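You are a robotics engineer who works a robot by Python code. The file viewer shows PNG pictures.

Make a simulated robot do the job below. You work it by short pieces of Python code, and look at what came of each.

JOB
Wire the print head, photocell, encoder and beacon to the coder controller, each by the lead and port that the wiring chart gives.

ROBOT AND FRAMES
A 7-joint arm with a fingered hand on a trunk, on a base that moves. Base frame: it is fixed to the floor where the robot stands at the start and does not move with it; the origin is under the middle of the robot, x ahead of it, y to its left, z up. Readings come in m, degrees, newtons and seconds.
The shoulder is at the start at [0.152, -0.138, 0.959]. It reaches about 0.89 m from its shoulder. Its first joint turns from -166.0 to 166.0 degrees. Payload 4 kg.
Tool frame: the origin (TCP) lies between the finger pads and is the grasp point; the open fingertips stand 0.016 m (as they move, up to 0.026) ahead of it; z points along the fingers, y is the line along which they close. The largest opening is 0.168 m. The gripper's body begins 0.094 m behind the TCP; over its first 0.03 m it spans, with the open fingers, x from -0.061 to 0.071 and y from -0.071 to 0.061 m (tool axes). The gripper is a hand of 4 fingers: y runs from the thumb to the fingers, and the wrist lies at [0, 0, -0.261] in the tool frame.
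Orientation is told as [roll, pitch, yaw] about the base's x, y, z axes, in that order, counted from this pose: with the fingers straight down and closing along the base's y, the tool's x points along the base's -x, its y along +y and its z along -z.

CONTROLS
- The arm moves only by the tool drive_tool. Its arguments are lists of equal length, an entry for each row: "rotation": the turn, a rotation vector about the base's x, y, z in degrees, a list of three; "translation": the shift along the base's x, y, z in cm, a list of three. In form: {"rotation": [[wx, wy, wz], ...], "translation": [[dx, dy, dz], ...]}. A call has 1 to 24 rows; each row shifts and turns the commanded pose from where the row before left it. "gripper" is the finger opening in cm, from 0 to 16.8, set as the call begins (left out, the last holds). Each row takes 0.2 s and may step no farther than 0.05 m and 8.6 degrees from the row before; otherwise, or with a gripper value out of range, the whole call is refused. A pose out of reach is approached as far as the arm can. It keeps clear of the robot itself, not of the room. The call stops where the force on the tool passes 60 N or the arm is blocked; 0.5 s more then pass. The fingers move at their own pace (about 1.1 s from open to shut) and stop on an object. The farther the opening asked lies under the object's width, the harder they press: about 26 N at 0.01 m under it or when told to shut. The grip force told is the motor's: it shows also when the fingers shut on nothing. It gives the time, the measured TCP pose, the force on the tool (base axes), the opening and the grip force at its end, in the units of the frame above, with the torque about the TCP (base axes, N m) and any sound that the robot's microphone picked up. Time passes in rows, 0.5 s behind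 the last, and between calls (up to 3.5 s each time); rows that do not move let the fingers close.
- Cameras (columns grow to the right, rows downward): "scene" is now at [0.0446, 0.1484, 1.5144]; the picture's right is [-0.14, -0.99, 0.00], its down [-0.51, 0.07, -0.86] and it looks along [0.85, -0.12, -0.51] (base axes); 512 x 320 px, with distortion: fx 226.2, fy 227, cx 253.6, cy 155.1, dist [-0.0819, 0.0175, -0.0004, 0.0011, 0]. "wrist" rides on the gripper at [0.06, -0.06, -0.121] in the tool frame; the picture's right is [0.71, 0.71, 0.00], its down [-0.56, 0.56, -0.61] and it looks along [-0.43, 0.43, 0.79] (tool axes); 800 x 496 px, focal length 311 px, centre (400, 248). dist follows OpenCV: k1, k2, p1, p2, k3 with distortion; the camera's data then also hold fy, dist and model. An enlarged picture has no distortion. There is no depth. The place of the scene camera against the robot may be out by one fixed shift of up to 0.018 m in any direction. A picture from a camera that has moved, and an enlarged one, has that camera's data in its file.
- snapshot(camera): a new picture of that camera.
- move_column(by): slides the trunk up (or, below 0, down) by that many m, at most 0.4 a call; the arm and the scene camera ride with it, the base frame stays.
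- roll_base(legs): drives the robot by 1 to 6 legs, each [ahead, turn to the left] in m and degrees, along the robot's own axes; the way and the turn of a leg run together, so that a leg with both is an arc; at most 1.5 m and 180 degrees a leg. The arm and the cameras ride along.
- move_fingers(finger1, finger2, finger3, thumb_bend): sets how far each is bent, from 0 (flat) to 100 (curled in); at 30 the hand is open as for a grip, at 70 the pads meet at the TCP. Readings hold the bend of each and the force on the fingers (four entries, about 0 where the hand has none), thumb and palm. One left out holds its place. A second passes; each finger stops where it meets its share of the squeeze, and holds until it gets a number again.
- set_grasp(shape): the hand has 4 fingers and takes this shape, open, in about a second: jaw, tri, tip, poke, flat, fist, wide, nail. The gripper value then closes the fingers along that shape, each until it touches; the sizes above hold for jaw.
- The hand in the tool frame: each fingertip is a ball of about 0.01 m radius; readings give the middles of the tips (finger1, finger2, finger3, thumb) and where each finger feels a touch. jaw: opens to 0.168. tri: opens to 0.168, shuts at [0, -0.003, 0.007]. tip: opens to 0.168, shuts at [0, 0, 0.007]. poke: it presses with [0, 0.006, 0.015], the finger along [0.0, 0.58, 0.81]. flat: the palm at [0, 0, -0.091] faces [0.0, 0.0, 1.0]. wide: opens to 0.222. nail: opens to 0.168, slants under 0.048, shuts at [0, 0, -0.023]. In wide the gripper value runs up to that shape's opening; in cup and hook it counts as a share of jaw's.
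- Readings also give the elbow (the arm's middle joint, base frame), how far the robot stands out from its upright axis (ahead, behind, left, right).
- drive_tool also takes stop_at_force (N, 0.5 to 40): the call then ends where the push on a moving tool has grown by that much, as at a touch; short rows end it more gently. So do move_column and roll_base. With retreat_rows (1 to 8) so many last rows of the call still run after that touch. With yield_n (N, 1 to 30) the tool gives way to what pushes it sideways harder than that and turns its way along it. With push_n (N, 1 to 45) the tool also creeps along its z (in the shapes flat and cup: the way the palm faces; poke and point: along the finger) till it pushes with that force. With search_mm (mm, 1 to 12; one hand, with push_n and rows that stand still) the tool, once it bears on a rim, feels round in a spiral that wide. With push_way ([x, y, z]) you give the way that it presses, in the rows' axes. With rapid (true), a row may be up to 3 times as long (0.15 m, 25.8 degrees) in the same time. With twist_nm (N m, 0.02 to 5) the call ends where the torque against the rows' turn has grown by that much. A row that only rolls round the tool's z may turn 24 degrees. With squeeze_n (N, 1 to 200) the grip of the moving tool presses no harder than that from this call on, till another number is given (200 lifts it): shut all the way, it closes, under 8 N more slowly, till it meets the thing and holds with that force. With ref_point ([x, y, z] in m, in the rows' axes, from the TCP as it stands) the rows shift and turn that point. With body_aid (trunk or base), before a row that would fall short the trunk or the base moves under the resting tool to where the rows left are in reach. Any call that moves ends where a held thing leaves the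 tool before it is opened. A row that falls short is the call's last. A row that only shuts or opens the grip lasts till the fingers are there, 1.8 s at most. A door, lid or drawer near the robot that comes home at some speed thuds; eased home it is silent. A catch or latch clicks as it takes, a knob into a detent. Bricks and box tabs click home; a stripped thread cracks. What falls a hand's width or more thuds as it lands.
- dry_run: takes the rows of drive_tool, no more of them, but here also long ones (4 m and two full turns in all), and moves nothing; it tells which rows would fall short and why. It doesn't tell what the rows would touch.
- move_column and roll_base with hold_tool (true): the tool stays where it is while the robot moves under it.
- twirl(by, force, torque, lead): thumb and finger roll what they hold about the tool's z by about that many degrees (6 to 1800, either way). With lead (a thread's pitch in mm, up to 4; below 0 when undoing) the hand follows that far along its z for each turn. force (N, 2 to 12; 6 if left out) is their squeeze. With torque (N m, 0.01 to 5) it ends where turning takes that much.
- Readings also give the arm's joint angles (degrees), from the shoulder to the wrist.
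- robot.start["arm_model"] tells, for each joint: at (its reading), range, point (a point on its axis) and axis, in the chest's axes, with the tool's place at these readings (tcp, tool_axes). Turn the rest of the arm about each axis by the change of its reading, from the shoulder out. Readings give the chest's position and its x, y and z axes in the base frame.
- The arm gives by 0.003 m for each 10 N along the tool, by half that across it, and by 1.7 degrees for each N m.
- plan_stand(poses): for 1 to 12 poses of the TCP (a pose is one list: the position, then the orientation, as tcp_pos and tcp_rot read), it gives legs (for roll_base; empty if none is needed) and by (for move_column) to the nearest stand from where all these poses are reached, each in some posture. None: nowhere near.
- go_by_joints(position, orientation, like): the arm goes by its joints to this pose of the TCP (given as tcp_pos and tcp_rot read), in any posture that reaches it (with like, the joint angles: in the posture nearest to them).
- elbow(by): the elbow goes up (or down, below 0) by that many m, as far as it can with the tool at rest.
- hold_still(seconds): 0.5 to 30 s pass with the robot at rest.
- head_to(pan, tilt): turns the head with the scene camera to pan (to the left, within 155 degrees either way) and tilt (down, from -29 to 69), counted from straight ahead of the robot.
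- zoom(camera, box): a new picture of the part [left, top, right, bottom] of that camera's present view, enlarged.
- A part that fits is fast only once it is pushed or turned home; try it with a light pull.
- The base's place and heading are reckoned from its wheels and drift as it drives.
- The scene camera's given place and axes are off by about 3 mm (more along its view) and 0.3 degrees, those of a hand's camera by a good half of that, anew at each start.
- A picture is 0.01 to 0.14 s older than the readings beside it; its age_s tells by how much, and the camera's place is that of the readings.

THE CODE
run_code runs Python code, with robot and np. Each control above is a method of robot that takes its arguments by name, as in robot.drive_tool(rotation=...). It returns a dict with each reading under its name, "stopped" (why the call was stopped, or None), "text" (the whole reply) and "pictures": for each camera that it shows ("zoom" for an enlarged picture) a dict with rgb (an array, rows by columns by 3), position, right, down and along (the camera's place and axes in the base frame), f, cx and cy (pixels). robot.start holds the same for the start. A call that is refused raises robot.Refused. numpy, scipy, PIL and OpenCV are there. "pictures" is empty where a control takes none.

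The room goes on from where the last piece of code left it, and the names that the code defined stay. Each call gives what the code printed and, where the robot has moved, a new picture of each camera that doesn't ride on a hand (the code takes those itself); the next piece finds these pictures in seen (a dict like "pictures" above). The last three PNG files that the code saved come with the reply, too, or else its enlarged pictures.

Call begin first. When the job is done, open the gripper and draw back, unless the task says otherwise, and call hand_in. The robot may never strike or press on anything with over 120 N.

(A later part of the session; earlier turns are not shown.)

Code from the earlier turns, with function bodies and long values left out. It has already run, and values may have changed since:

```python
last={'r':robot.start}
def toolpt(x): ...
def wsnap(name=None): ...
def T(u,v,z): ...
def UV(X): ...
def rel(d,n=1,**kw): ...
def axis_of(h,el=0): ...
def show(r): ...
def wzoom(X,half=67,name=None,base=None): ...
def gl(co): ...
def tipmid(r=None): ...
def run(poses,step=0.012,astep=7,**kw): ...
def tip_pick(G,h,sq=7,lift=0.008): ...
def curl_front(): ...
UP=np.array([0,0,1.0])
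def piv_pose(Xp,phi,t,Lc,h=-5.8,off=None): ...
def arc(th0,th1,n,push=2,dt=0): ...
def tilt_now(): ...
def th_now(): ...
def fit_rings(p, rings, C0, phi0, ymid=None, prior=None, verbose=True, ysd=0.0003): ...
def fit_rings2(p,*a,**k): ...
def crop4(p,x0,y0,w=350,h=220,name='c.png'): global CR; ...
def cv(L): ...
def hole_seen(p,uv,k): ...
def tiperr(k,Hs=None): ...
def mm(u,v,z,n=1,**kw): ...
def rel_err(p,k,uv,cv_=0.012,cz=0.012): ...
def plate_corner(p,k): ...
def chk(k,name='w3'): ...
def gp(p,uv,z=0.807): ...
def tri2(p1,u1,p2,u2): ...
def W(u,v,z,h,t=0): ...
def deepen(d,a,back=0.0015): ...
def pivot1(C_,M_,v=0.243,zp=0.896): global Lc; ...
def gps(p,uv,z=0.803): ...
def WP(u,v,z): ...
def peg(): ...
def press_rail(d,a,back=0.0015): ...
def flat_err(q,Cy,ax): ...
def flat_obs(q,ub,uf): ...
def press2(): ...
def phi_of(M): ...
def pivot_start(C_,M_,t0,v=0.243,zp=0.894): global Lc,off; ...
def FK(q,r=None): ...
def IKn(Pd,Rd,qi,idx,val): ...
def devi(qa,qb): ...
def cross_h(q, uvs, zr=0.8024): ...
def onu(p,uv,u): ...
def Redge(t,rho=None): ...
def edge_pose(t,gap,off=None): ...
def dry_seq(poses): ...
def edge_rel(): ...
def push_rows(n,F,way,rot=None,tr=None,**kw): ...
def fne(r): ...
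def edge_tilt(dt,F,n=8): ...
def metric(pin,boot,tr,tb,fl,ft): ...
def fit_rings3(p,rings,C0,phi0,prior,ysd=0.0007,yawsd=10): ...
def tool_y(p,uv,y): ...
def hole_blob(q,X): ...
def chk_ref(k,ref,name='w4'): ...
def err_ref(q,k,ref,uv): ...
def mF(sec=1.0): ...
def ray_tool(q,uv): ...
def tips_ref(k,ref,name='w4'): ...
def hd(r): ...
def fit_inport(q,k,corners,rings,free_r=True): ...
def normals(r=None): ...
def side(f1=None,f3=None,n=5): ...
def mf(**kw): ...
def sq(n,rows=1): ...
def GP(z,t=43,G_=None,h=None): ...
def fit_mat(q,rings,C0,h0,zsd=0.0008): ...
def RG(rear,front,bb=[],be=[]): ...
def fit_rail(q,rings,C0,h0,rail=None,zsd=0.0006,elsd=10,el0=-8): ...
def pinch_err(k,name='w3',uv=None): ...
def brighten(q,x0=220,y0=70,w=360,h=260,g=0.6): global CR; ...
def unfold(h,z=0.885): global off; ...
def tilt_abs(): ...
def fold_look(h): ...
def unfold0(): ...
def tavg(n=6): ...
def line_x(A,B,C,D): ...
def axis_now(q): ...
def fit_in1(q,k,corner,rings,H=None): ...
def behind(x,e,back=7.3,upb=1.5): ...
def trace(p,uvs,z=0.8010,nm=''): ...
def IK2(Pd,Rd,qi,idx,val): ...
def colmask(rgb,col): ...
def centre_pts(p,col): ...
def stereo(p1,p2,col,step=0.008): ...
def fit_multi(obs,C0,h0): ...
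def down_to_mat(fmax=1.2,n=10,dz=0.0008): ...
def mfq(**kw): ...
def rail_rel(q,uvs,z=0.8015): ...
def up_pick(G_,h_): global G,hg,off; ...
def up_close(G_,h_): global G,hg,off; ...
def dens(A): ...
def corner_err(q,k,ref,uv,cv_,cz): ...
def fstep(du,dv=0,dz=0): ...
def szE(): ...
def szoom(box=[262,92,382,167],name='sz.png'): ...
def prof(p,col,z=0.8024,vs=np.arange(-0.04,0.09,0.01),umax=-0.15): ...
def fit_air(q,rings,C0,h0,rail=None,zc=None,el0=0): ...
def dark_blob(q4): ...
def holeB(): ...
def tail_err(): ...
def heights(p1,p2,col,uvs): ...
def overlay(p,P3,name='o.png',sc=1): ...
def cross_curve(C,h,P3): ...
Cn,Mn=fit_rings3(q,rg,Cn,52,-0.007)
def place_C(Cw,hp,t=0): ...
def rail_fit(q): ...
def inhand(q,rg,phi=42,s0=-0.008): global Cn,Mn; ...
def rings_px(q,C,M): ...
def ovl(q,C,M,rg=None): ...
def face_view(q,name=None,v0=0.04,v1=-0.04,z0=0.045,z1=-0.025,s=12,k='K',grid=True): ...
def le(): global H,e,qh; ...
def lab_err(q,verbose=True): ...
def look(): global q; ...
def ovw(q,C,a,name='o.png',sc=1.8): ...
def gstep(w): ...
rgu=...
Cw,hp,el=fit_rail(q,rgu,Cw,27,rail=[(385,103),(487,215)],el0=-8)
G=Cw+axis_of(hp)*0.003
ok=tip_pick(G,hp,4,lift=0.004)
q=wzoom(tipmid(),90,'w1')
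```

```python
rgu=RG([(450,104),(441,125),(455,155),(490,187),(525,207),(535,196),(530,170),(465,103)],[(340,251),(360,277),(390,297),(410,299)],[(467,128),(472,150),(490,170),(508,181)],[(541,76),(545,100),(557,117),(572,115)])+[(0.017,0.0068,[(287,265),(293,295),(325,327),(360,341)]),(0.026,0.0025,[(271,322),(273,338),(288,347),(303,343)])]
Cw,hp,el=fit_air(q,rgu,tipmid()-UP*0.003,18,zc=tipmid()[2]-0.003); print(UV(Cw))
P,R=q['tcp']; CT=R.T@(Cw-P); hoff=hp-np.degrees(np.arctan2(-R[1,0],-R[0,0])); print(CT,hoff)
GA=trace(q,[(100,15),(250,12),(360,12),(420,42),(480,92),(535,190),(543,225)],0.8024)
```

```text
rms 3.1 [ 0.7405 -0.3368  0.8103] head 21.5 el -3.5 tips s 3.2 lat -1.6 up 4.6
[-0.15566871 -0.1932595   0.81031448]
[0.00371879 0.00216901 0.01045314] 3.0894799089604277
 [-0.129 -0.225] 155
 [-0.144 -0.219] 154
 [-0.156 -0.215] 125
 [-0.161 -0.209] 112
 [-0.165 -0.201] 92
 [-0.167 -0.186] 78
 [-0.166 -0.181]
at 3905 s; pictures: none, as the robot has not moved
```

```python
CT=np.array([0.0042,0.001,0.0098]); hoff=2.5
run([place_C(T(-0.156,-0.194,0.818),20)],step=0.003,astep=3)
run([place_C(T(-0.172,-0.2003,0.818),11,-6),place_C(T(-0.1680,-0.1995,0.817),11,-6),place_C(T(-0.1680,-0.1995,0.8135),11,-6)],step=0.003,astep=2); show(last['r'])
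for i in range(5):
    fstep(0,0,-0.7); r=last['r']
    F=np.array(r.get('mean force') or r['force'])
    if F[2]>0.7: break
print(UV(toolpt(CT)),r['finger forces'])
q=wzoom(tipmid(),90,'w1')
```

```text
b 67.0 68.0 tips [0.015, 0.006] [-0.0135, 0.0062] ff 4.0 4.2 touch [[-0.001, 0.0091, 0.0082], [-0.0006, -0.004, 0.0083]] F [0.7, -0.1, -0.6] z 0.8232
u -166.2 F [-0.1  0.1 -0.2] [0.0, 4.1, 0.0, 0.0, 4.3, 0.0] [0.015, -0.0135] None
u -165.7 F [0.4 0.2 0.1] [0.0, 4.1, 0.0, 0.0, 4.3, 0.1] [0.015, -0.0135] None
u -165.9 F [0.4 0.3 0.6] [0.0, 4.2, 0.1, 0.0, 4.4, 0.0] [0.015, -0.0135] None
u -164.3 F [0.3 0.2 0.4] [0.0, 4.2, 0.0, 0.0, 4.4, 0.1] [0.015, -0.0135] None
u -164.7 F [0.1 1.1 2.3] [0.1, 4.2, 0.1, 0.0, 4.3, 0.1] [0.0163, -0.0115] None
[-0.16849118 -0.19974454  0.8117927 ] [0.1, 4.2, 0.1, 0.0, 4.3, 0.1]
at 3913 s; pictures: scene, w1.png
```

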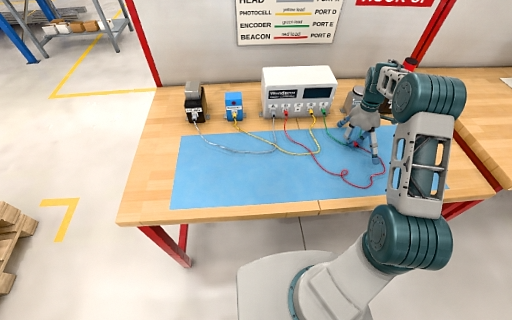

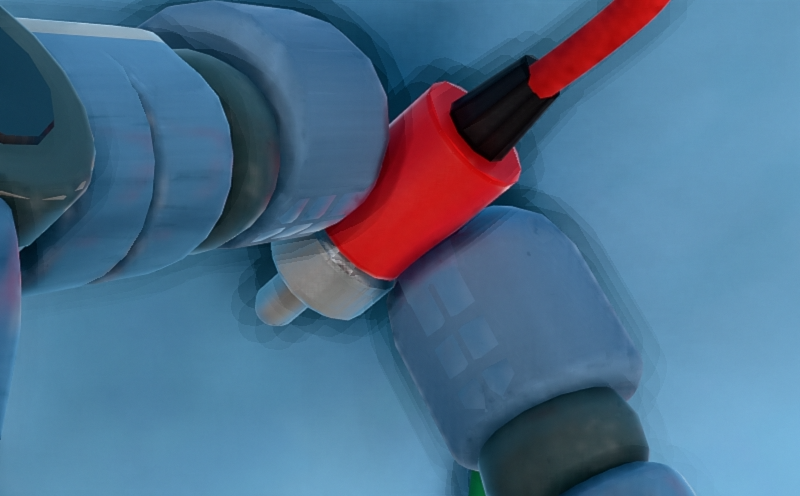

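```python
fstep(0,0,0.6)
for w in (1.0,1.4,1.8,2.3): gstep(w)
q=wzoom(tipmid(),90,'w1')
```

```text
u -165.7 F [1.  0.4 1.2] [0.1, 4.2, 0.0, 0.1, 4.2, 0.0] [0.0163, -0.0115] None
 b 67.0 67.0 tips [0.0156, 0.0076] [-0.0141, 0.0064] ff 1.0 1.0 touch [[-0.0016, 0.0072, 0.0094], [0.0013, -0.0066, 0.0083]] F [0.0, 0.8, 1.9] z 0.8206
 b 67.0 66.0 tips [0.0167, 0.0072] [-0.0157, 0.0071] ff 0.1 0.1 touch [] F [0.5, -0.3, 0.7] z 0.8205
 b 66.0 65.0 tips [0.0176, 0.0076] [-0.0203, 0.0063] ff 0.0 0.0 touch [] F [-0.1, 1.3, 1.4] z 0.8205
 b 65.0 64.0 tips [0.0211, 0.0068] [-0.0219, 0.0063] ff 0.1 0.0 touch [] F [-0.9, 1.2, 0.7] z 0.8205
at 3917 s; pictures: scene, w1.png
```

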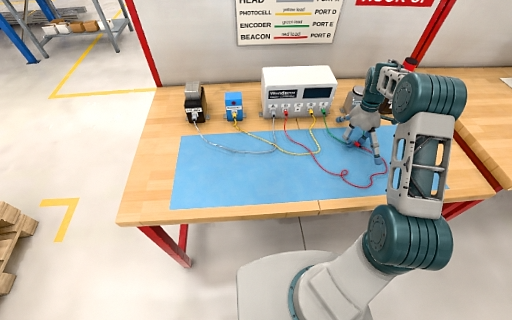

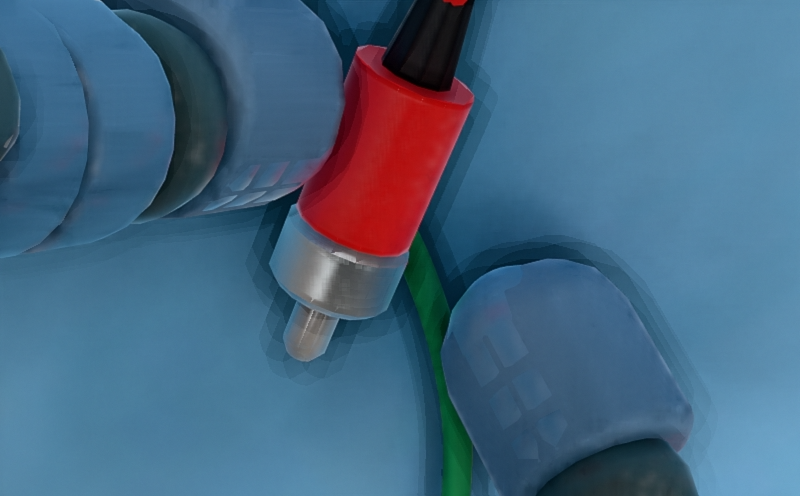

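```python
gstep(3.0)
r=mm(0,0,20,5)
if r['stopped']: mm(0,0,16,4)
p_=wsnap('w2'); q=wzoom(T(-0.168,-0.2,0.81),110,'w1',base=p_)
```

```text
b 63.0 62.0 tips [0.0234, 0.0074] [-0.0254, 0.0074] ff 0.0 0.0 touch [] F [-0.1, -0.1, 0.8] z 0.8208
F uvz [-0.9  0.7  0. ] gf 0.0 ff [0.0, 0.1, 0.1, 0.0, 0.1, 0.0] None []
at 3920 s; pictures: scene, w2.png, w1.png
```

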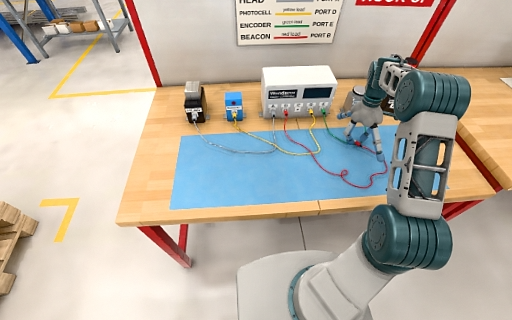

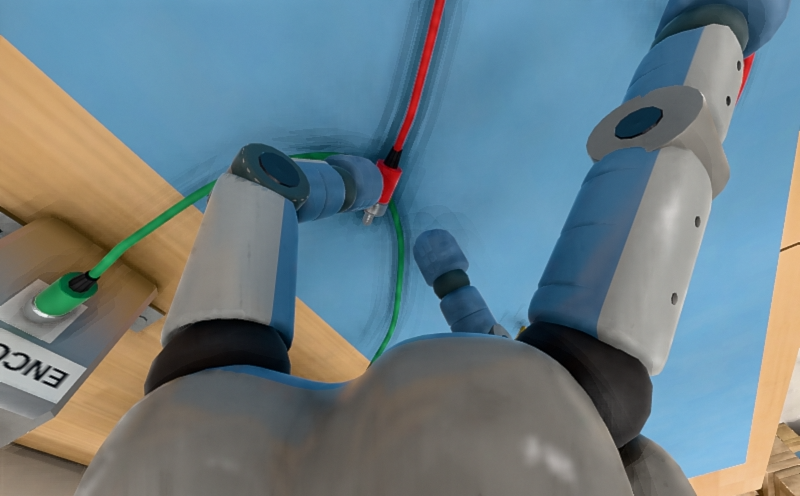

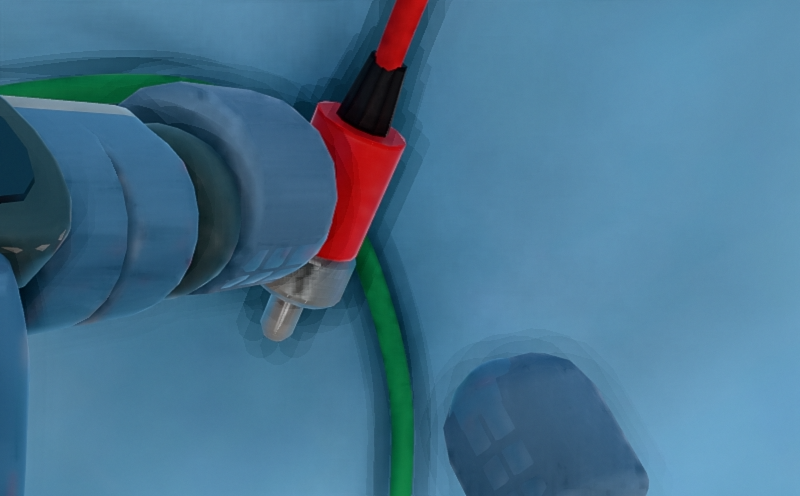

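```python
rgu=RG([(319,103),(323,120),(345,135),(375,146),(400,148),(405,141),(393,129)],[(318,257),(335,262),(355,260)],[(338,112),(350,126),(370,134),(386,135)],[(374,53),(378,66),(390,72),(405,68)])+[(0.017,0.0068,[(268,288),(285,301),(305,309),(330,307)]),(0.026,0.0025,[(261,322),(264,335),(277,342),(290,335)])]
def fit_on(q,rings,C0,h0,el0,zc):
    return fit_air(q,rings,C0,h0,zc=zc,el0=el0)
Cw,hp,el=fit_air(q,rgu,T(-0.168,-0.203,0.811),42,zc=0.8112,el0=5); print(UV(Cw)); ovw(q,Cw,axis_of(hp,el))
GP3=np.array([gp(q,uv,0.8024) for uv in [(10,93),(100,86),(180,88),(365,255),(385,310),(400,380),(403,440),(402,490)]])
a=axis_of(hp); b=np.cross(UP,a); print((np.c_[(GP3-Cw)@a,(GP3-Cw)@b]*1e3).round(1))
trace(p_,[(398,146),(415,100),(430,45),(440,3)],0.805);
```

```text
rms 6.5 [ 0.7315 -0.3525  0.807 ] head 26.9 el 20.1 tips s 12.8 lat 9.5 up 23.7
[-0.16305999 -0.20973504  0.80704156]
[[  8.1 -48.9]
 [  1.6 -37.4]
 [ -3.1 -26.7]
 [ 10.2  10.1]
 [ 18.1  17.6]
 [ 29.6  26.2]
 [ 41.   32.5]
 [ 51.4  37.5]]
 [-0.181 -0.222] -148
 [-0.2   -0.237] -142
 [-0.216 -0.253] -140
 [-0.227 -0.264]
at 3920 s; pictures: o.png
```

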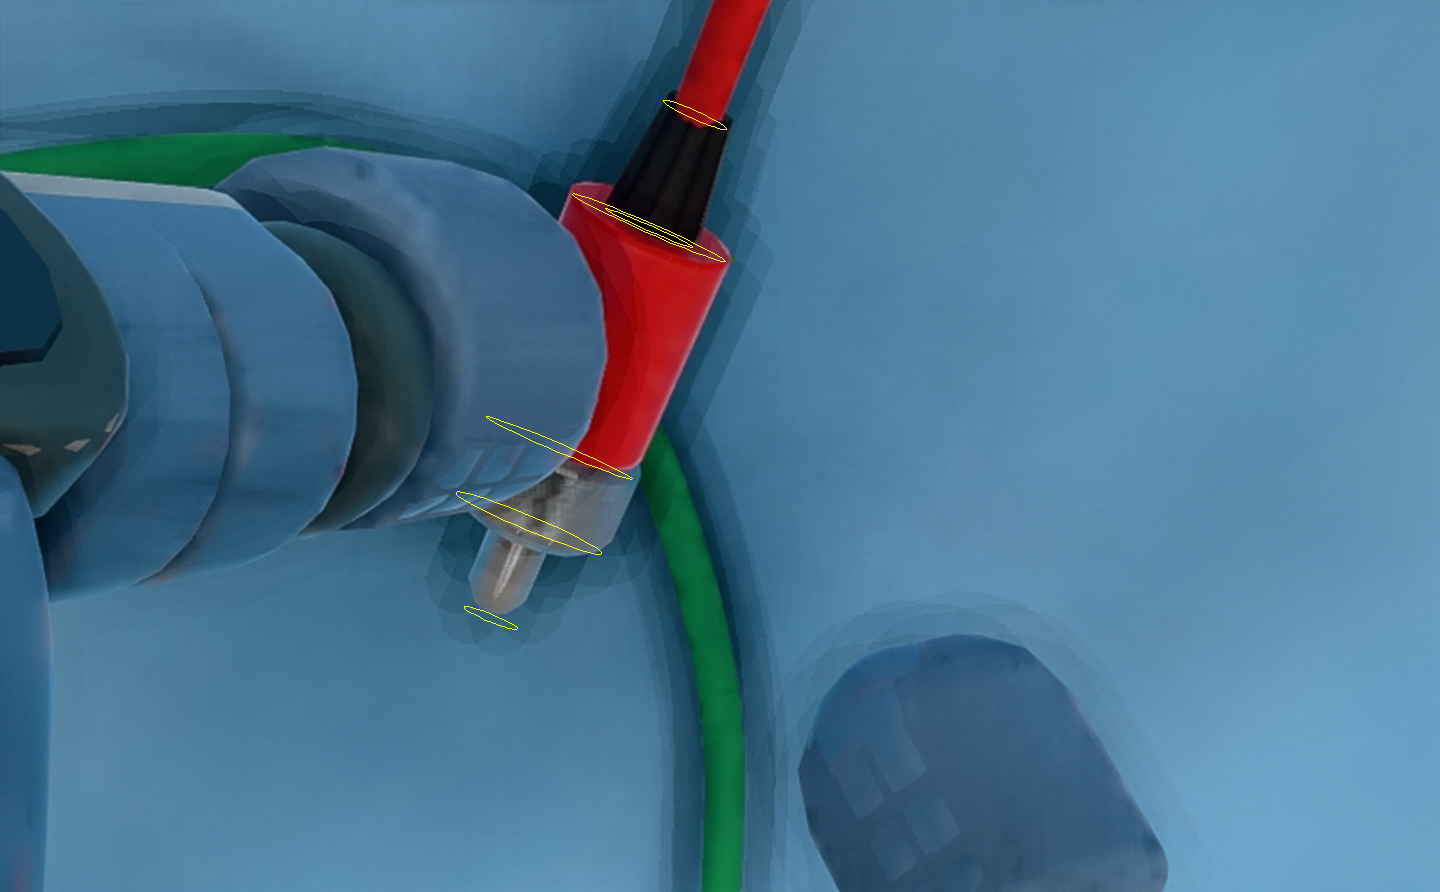

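```python
C0=gp(q,(338,190),0.8112); print(UV(C0))
for h0,e0 in [(38,-3),(42,3)]:
    Cw,hp,el=fit_air(q,rgu,C0,h0,zc=0.8112,el0=e0); print(UV(Cw))
ovw(q,Cw,axis_of(hp,el))
a=axis_of(hp); b=np.cross(UP,a); print((np.c_[(GP3-Cw)@a,(GP3-Cw)@b]*1e3).round(1))
```

```text
[-0.16406026 -0.21084501  0.8112    ]
rms 2.7 [ 0.7305 -0.354   0.8109] head 29.9 el 2.3 tips s 6.9 lat 10.1 up 22.5
[-0.16390541 -0.21140464  0.81093563]
rms 2.7 [ 0.7305 -0.354   0.8109] head 29.9 el 2.3 tips s 7.0 lat 10.1 up 22.5
[-0.16390144 -0.21139669  0.81091721]
[[  7.2 -48.4]
 [  1.3 -36.6]
 [ -2.8 -25.6]
 [ 12.4  10.4]
 [ 20.6  17.5]
 [ 32.6  25.4]
 [ 44.3  31.1]
 [ 55.   35.5]]
at 3920 s; pictures: o.png
```

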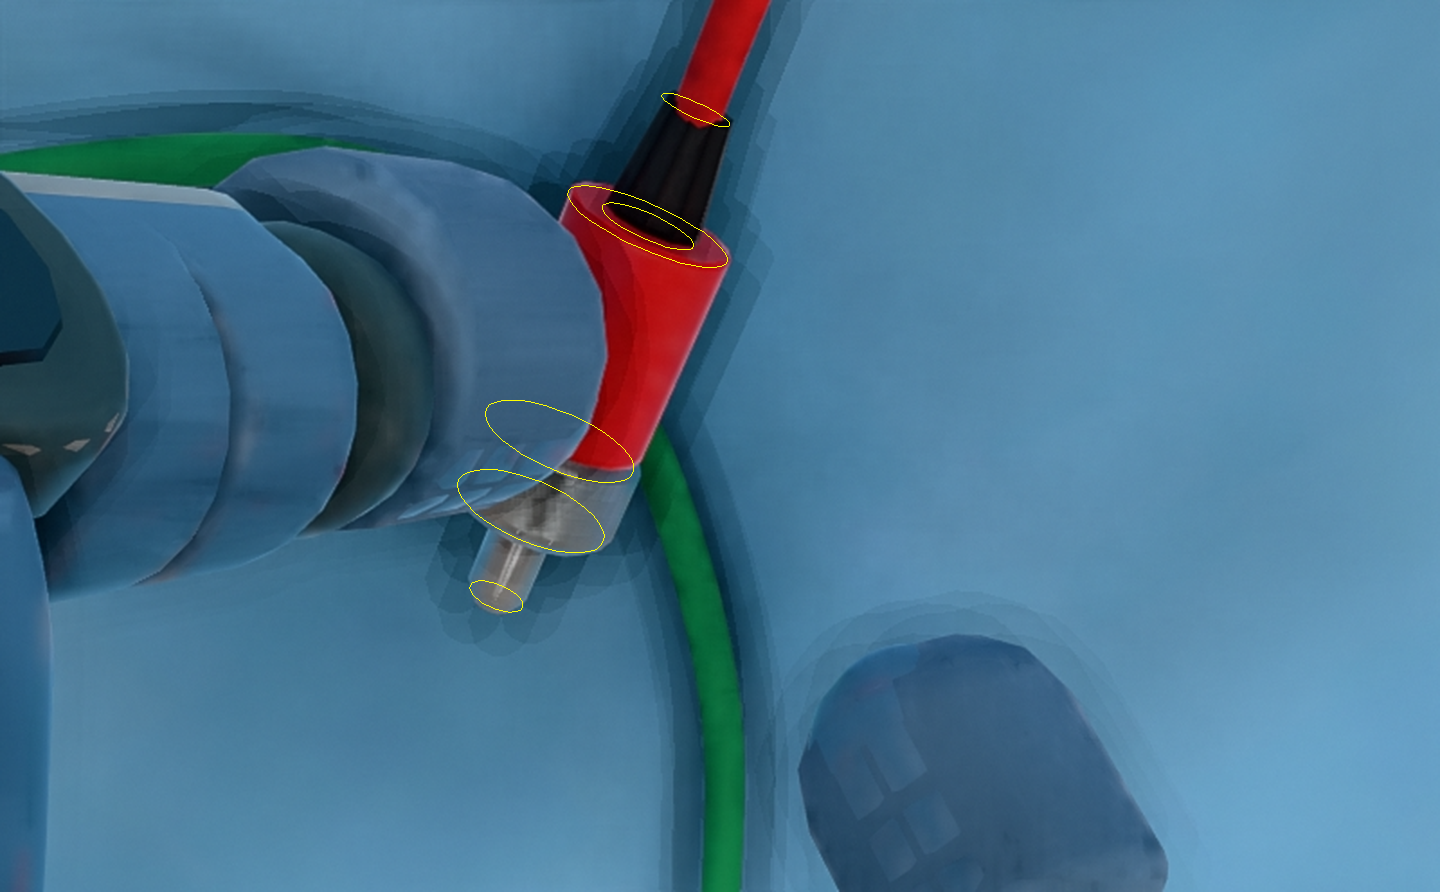

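```python
off=np.array([0,0,0.007]); hg=hp; G=Cw-axis_of(hp)*0.007
run([W(-0.20,-0.225,0.89,22,0)],step=0.012,astep=4)
mf(finger2=57,thumb_bend=57); sq(200); side(f1=100,f3=0); mfq(finger2=64,thumb_bend=64.3); side(f3=55)
ps=[W(-0.19,-0.225,0.87,hg,28),GP(0.835,28)]
dry_seq(ps+[GP(0.812,28)]); run(ps,step=0.01,astep=5)
q=wzoom(Cw,90,'w1'); print(last['r']['joint angles'])
```

```text
[4.0, 62.0, 5.0, 60.0] [-0.0001, 0.0274, 0.0072] [0.0007, -0.031, 0.0071] [0.1, 0.0, 0.0, 0.0, 0.1, 0.0] None F [1.0, -0.5, 0.0]
[99.0, 56.0, 0.0, 56.0] [[-0.0231, -0.0005, -0.0505], [0.0007, 0.0392, 0.0073], [-0.1294, -0.0004, -0.0174], [0.0002, -0.0395, 0.0077]] [0.0, 0.0, 0.0, 0.1, 0.1, 0.0] None
 b 64.0 64.0 tips [0.0226, 0.0073] [-0.0222, 0.0062] ff 0.0 0.0 touch [] F [0.1, -0.3, 0.3] z 0.8962
[100.0, 64.0, 55.0, 64.0] [[-0.0229, -0.0002, -0.0533], [-0.0003, 0.022, 0.0068], [-0.0413, -0.0003, 0.007], [0.0008, -0.0222, 0.0062]] [0.1, 0.0, 0.0, 0.0, 0.0, 0.0] None
every row is in reach
fingertips at the last pose, as now bent (base frame): [[0.718, -0.361, 0.877], [0.714, -0.338, 0.813], [0.756, -0.339, 0.833], [0.736, -0.376, 0.813]]
[83.2, -49.5, 37.5, 92.5, -31.6, 34.5, -136.6]
at 3939 s; pictures: scene, w1.png
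```

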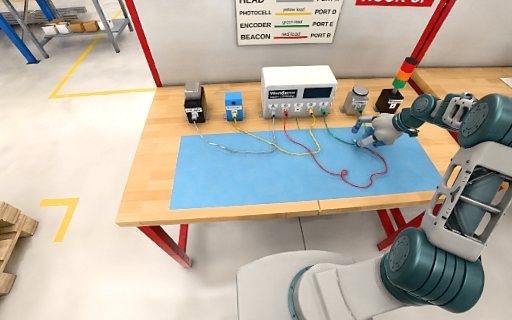

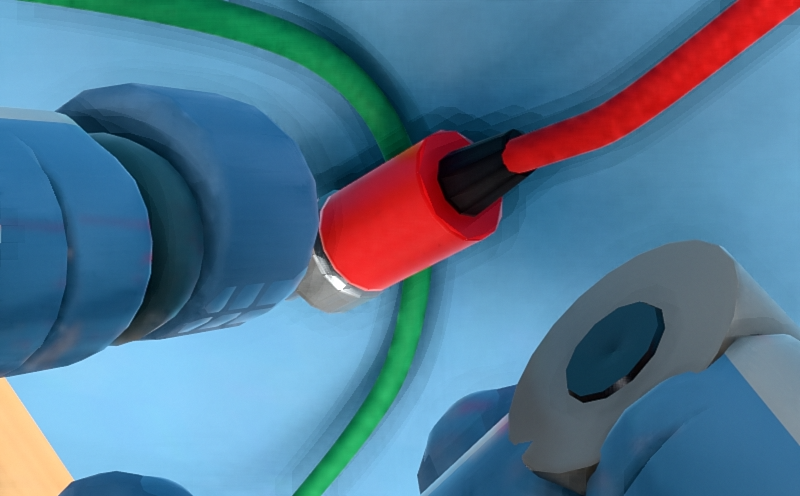

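```python
rgu=RG([(440,131),(422,143),(417,172),(428,205),(450,229),(475,240),(495,230),(501,205),(460,133)],[(331,196),(320,220),(326,255),(347,281),(370,291)],[(455,150),(440,160),(438,180),(450,203),(470,215)],[(513,130),(502,137),(502,158),(513,172),(527,174)])+[(0.017,0.0068,[(299,292),(315,307),(335,312)])]
Cw,hp,el=fit_air(q,rgu,Cw,30,zc=0.8112,el0=2); print(UV(Cw)); ovw(q,Cw,axis_of(hp,el))
GP3=np.array([gp(q,uv,0.8024) for uv in [(200,14),(290,40),(350,80),(385,122),(400,150),(415,275),(412,315),(395,370),(360,428)]])
a=axis_of(hp); b=np.cross(UP,a); print((np.c_[(GP3-Cw)@a,(GP3-Cw)@b]*1e3).round(1))
```

```text
rms 2.1 [ 0.7291 -0.3547  0.8097] head 30.8 el 1.2 tips s -5.7 lat -0.1 up 25.7
[-0.16523775 -0.21215977  0.80965644]
[[  6.  -33.6]
 [ -1.1 -24.3]
 [ -3.1 -16. ]
 [ -1.9  -9. ]
 [ -0.1  -4.8]
 [ 16.   12.5]
 [ 23.1  18.4]
 [ 36.   26.2]
 [ 54.6  34.4]]
at 3939 s; pictures: o.png
```

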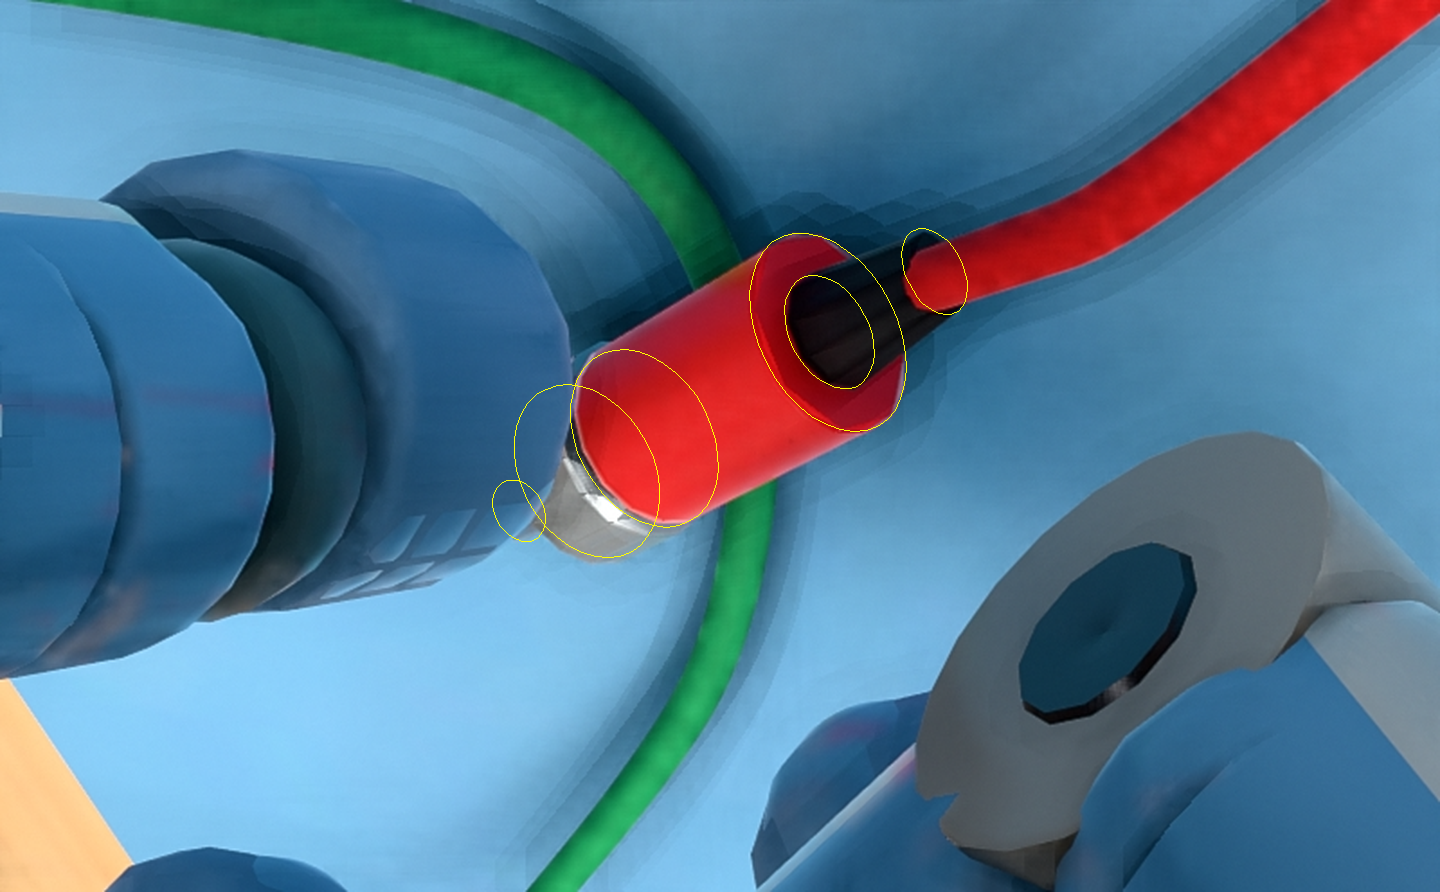

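```python
hg=31; G=Cw-axis_of(hp)*0.005
run([GP(0.8225,27)],step=0.004,astep=2)
mfq(finger2=65,thumb_bend=65.3)
run([GP(0.8185,27)],step=0.002); down_to_mat(dz=0.0006)
q=wzoom(tipmid(),67,'w1'); print((tipmid()-Cw)@np.c_[a,b,UP]*1e3)
```

```text
b 65.0 65.0 tips [0.0203, 0.0068] [-0.0206, 0.0073] ff 0.1 0.0 touch [] F [0.0, 0.2, -0.3] z 0.8287
z 0.8139 [0.0, 0.0, 0.0, 0.1, 0.0, 0.0] None
[-4.31159931 -1.33292738  4.25817626]
at 3947 s; pictures: scene, w1.png
```

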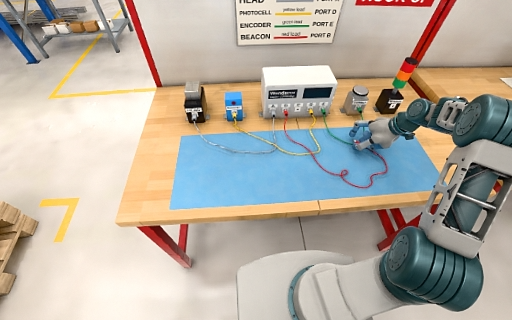

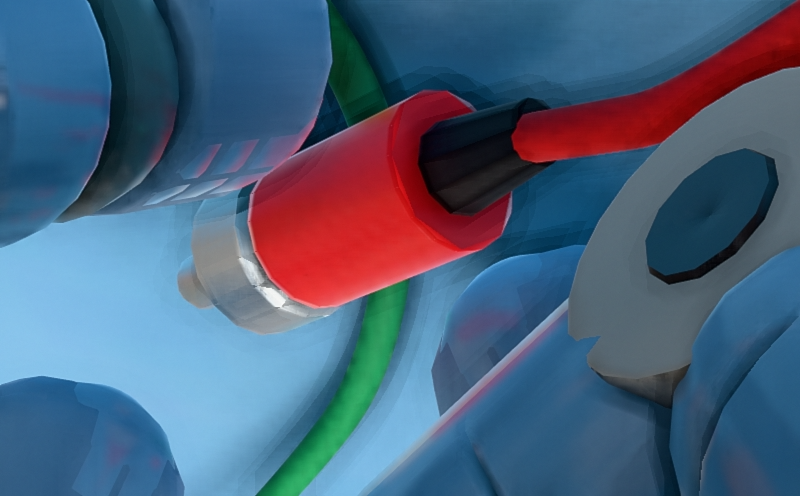

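```python
rgu=RG([(422,92),(397,105),(388,140),(395,185),(425,228),(468,250),(503,235),(512,200),(450,92)],[(256,184),(248,215),(256,258),(280,292),(318,309)],[(445,120),(422,135),(418,165),(432,198),(455,215)],[(530,98),(513,108),(511,140),(525,160),(548,163)])+[(0.017,0.0068,[(203,202),(192,235),(200,280),(230,318),(265,334)]),(0.026,0.0025,[(186,260),(178,278),(185,300),(200,308)])]
P,R=q['tcp']; Cn=R.T@(Cw-P)
Cw2,aw=inhand(q,rgu,26,-0.005); print(UV(Cw2),np.degrees(np.arctan2(aw[1],aw[0])),np.degrees(np.arcsin(aw[2])))
GP3=np.array([gp(q,uv,0.8024) for uv in [(340,25),(352,70),(368,110),(388,300),(372,360),(335,425)]])
a=axis_of(31); b=np.cross(UP,a); print((np.c_[(GP3-Cw2)@a,(GP3-Cw2)@b]*1e3).round(1))
```

```text
rms 2.0 [ 0.2  0.9 -0.1  0.6] C [-0.0015  0.0005  0.0119] pitch 25.1 yaw -1.3 pinch s -3.8 off 3.5 pin [-0.026  -0.0001  0.0233]
pinch centre rel plug s,lat,up [-3.4 -0.6  3.8]
[-0.16463002 -0.21330022  0.81132742] 29.73182010840587 1.9884356659380962
[[ -4.4 -12.1]
 [ -1.1  -7.8]
 [  1.5  -3.5]
 [ 21.8  17.2]
 [ 32.2  24. ]
 [ 47.6  31.5]]
at 3947 s; pictures: none, as the robot has not moved
```

```python
rel(-a*0.0018+b*0.0005,2)
mfq(finger2=66,thumb_bend=66.4)
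sq(2)
for f3 in (61,63,64.6):
    r=robot.move_fingers(finger3=f3); last['r']=r; print(r['bend'],r['fingertips'][2],r['finger forces'],r.get('touch'))
    if r['finger forces'][2]>0.35: break
look()
```

```text
t 3947.3 pos [0.7216, -0.359, 0.8199] rot [-0.3, -27.0, 31.1] F [0.5, 0.2, -0.2] M [0.01, -0.06, 0.05] w 0.0519 gf 0.0 stop None
 b 66.0 66.0 tips [0.0182, 0.0068] [-0.0189, 0.0071] ff 0.1 0.0 touch [] F [0.0, -0.4, 1.1] z 0.82
[100.0, 66.0, 56.0, 66.0] [-0.0391, 0.0002, 0.0073] [0.1, 0.1, 0.0, 0.0, 0.1, 0.1] None
[100.0, 66.0, 57.0, 66.0] [-0.037, -0.0005, 0.0071] [0.1, 0.0, 0.0, 0.1, 0.0, 0.0] None
[100.0, 66.0, 58.0, 66.0] [-0.0348, 0.0003, 0.0071] [0.1, 0.0, 0.1, 0.0, 0.0, 0.0] None
at 3951 s; pictures: scene, c.png
```

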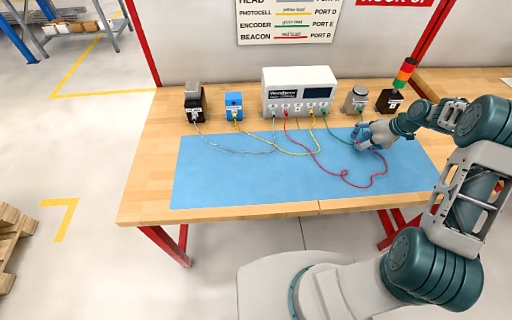

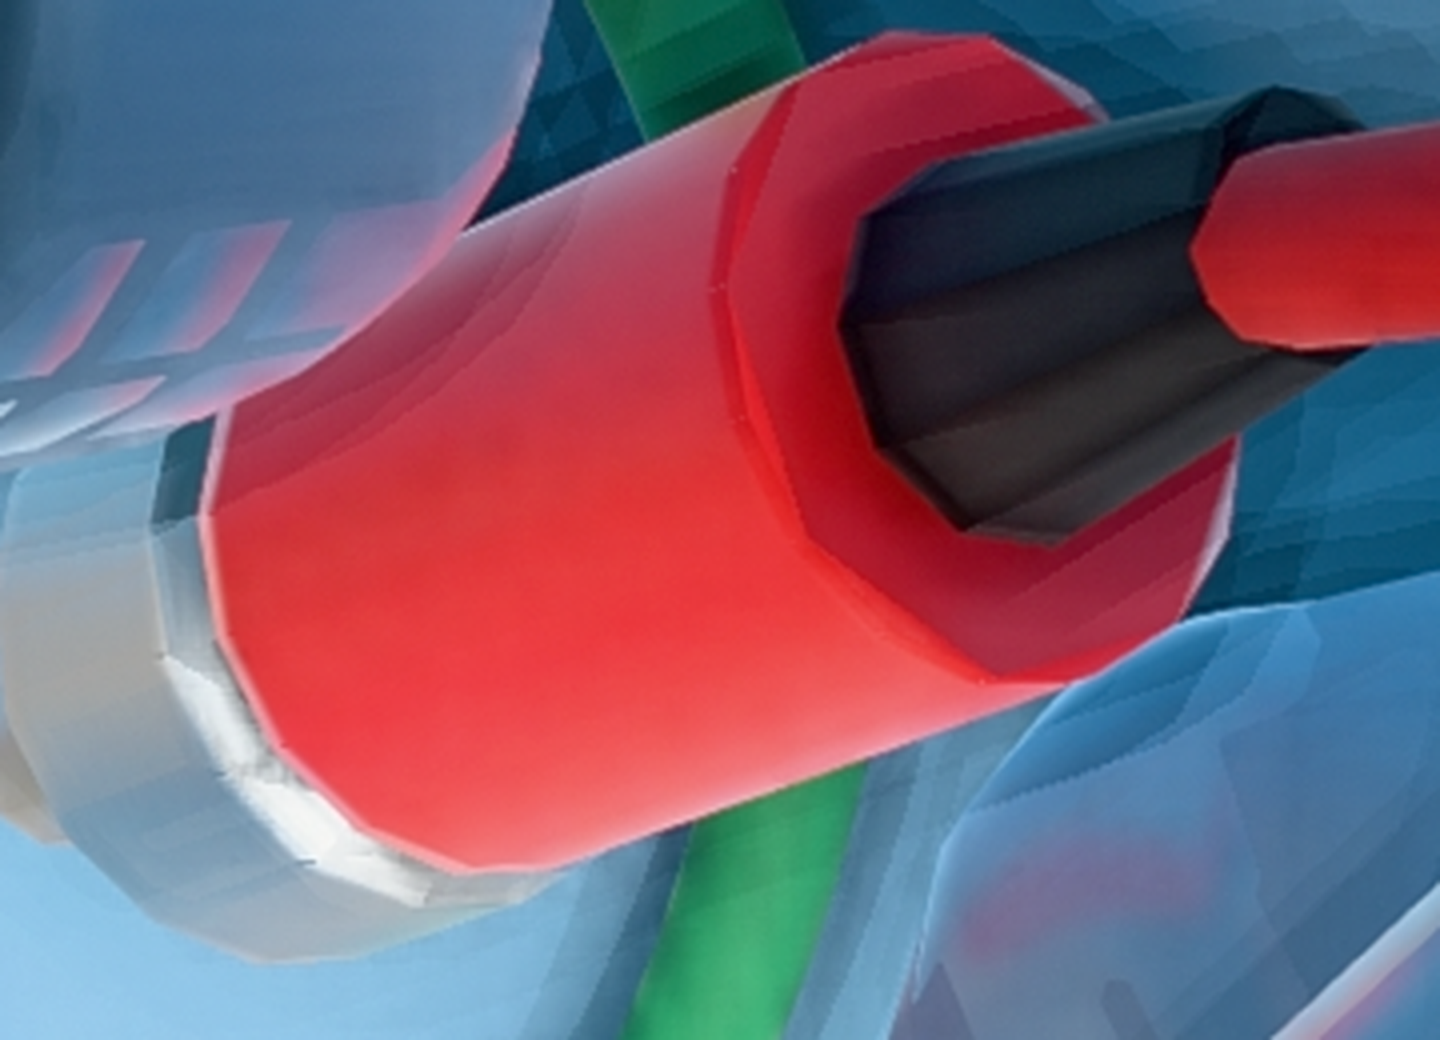

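```python
for i in range(8):
    r=robot.move_fingers(finger3=64.6); last['r']=r; print(r['bend'],r['fingertips'][2],r['finger forces'],r.get('touch'))
    if r['finger forces'][2]>0.35 or r['fingertips'][2][0]>-0.0240: break
look()
```

```text
[100.0, 66.0, 59.0, 66.0] [-0.0329, 0.0007, 0.0063] [0.0, 0.0, 0.0, 0.1, 0.0, 0.0] None
[100.0, 66.0, 60.0, 66.0] [-0.032, 0.0003, 0.0061] [0.0, 0.1, 0.0, 0.0, 0.0, 0.1] None
[100.0, 66.0, 61.0, 66.0] [-0.0305, -0.0007, 0.0058] [0.1, 0.0, 0.1, 0.0, 0.0, 0.0] None
[100.0, 66.0, 61.0, 66.0] [-0.0271, -0.0005, 0.0061] [0.0, 0.1, 0.1, 0.1, 0.0, 0.1] None
[100.0, 66.0, 63.0, 66.0] [-0.025, -0.0006, 0.0059] [0.0, 0.1, 0.1, 0.0, 0.0, 0.0] None
[100.0, 66.0, 63.0, 66.0] [-0.0237, -0.0003, 0.0054] [0.0, 0.0, 0.2, 0.0, 0.0, 0.1] None
at 3957 s; pictures: scene, c.png
```

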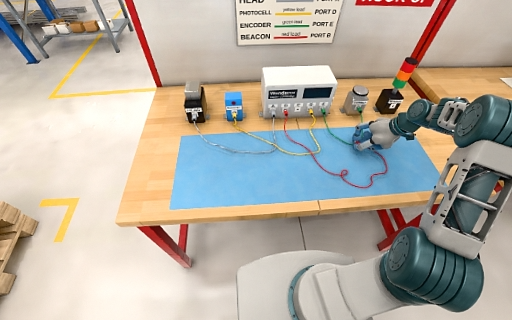

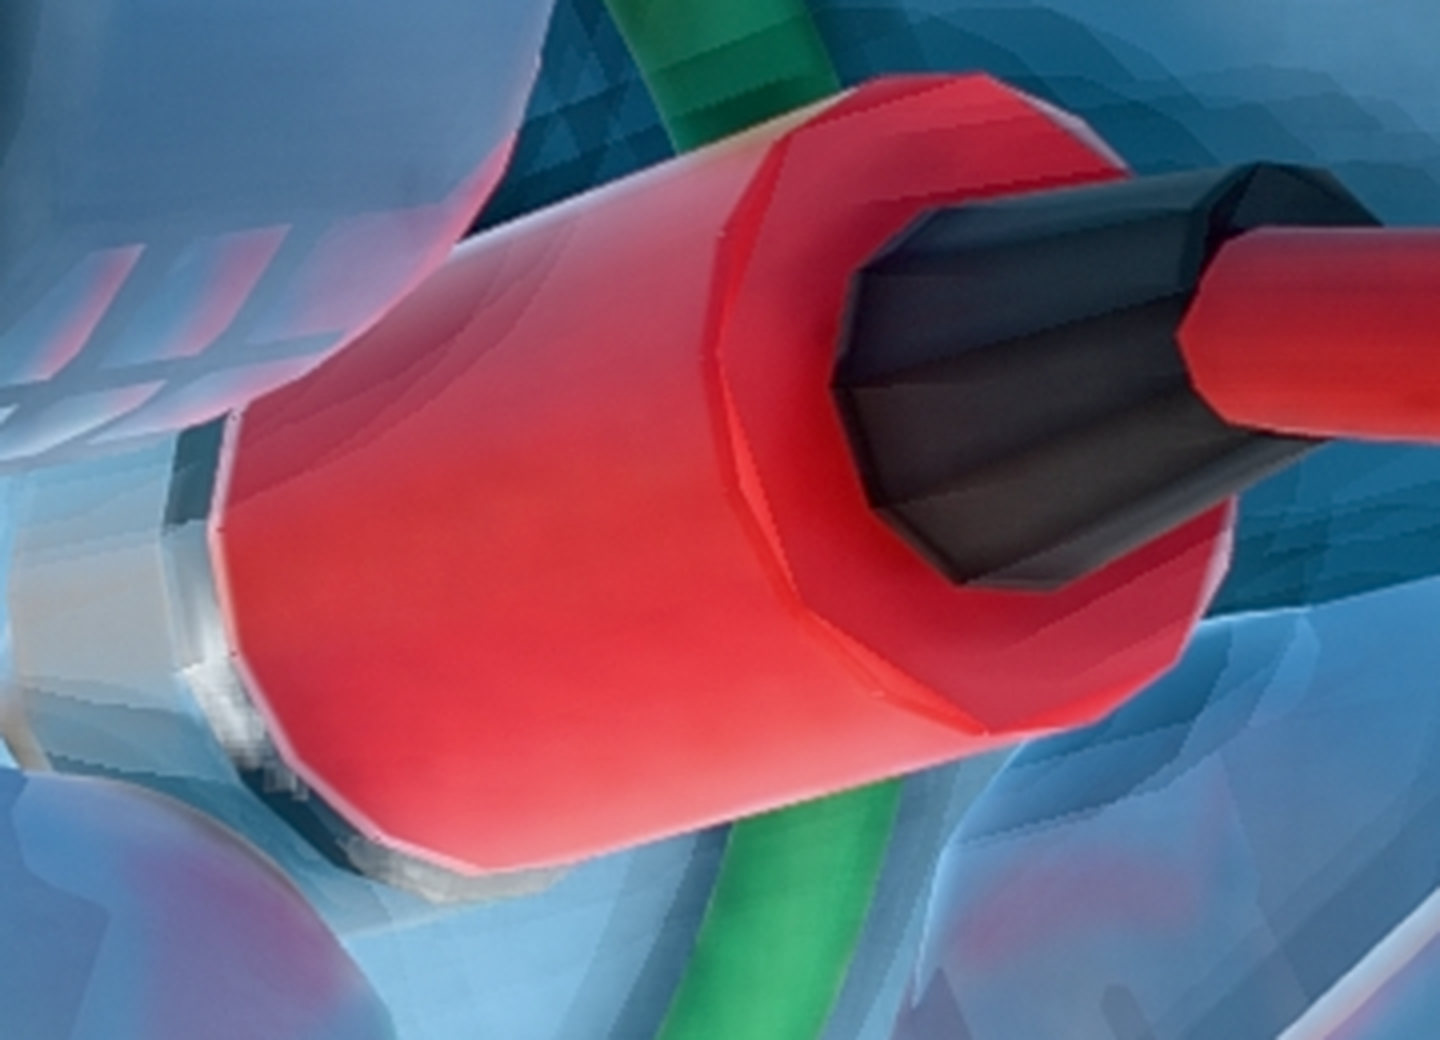

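```python
for i in range(2):
    r=robot.move_fingers(finger3=65.8); last['r']=r; print(r['bend'],r['fingertips'][2],r['finger forces'],r.get('touch'))
    if r['finger forces'][2]>0.45: break
look()
```

```text
[100.0, 66.0, 64.0, 66.0] [-0.0229, -0.0001, 0.0059] [0.0, 0.0, 0.4, 0.0, 0.0, 0.0] [None, None, [-0.0168, 0.0002, 0.0143], None]
[100.0, 66.0, 64.0, 66.0] [-0.022, -0.0006, 0.0063] [0.0, 0.0, 0.4, 0.0, 0.0, 0.0] [None, None, [-0.0165, 0.0007, 0.0137], None]
at 3960 s; pictures: scene, c.png
```

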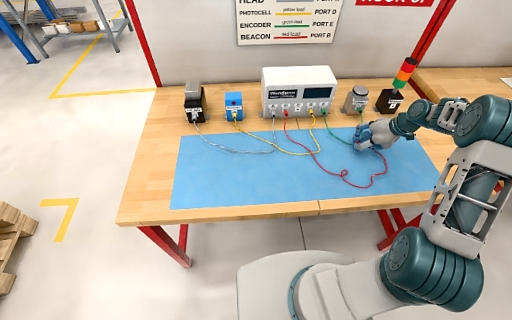

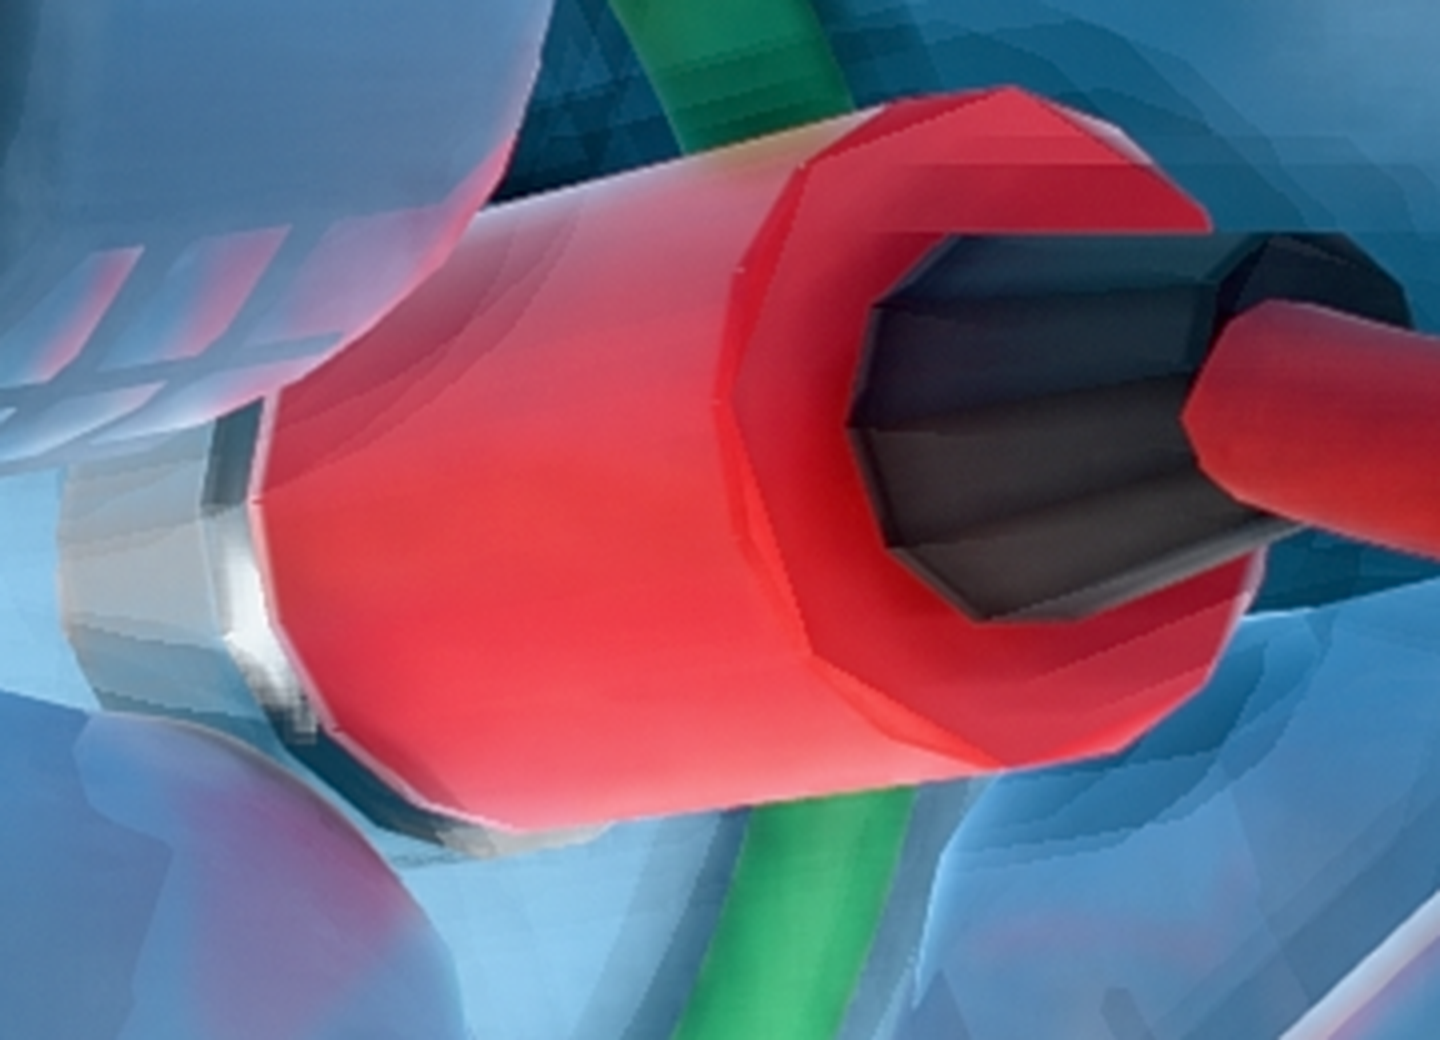

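```python
rg=RG(cv([(885,103),(1015,87),(1120,128),(1205,212),(1265,560),(1205,685),(1115,752),(1003,768),(890,738),(775,625),(715,402),(738,268),(800,165)]),cv([(270,395),(252,500),(272,620),(330,730),(420,803),(520,830)]),cv([(945,235),(872,303),(847,427),(885,548),(978,622),(1075,620)]),cv([(1265,235),(1210,285),(1340,235),(1400,285)]))+[(0.017,0.0068,cv([(66,470),(57,560),(62,630),(100,705)]))]
Cw2,aw=inhand(q,rg,35,-0.005); print(UV(Cw2),np.degrees(np.arctan2(aw[1],aw[0])),np.degrees(np.arcsin(aw[2]))); ovl(q,Cn,Mn,rg)
print(tipmid())
```

```text
rms 1.8 [ 0.1  0.5 -0.1  1.6] C [-0.0004  0.0001  0.0098] pitch 39.4 yaw -1.0 pinch s -1.8 off 2.2 pin [-0.0212 -0.0004  0.0269]
pinch centre rel plug s,lat,up [-2.1 -0.1  1.9]
[-0.16899918 -0.2141639   0.81104692] 29.887507101938056 -12.3238792234213
[ 0.72506758 -0.35784044  0.81396812]
at 3960 s; pictures: o.png
```

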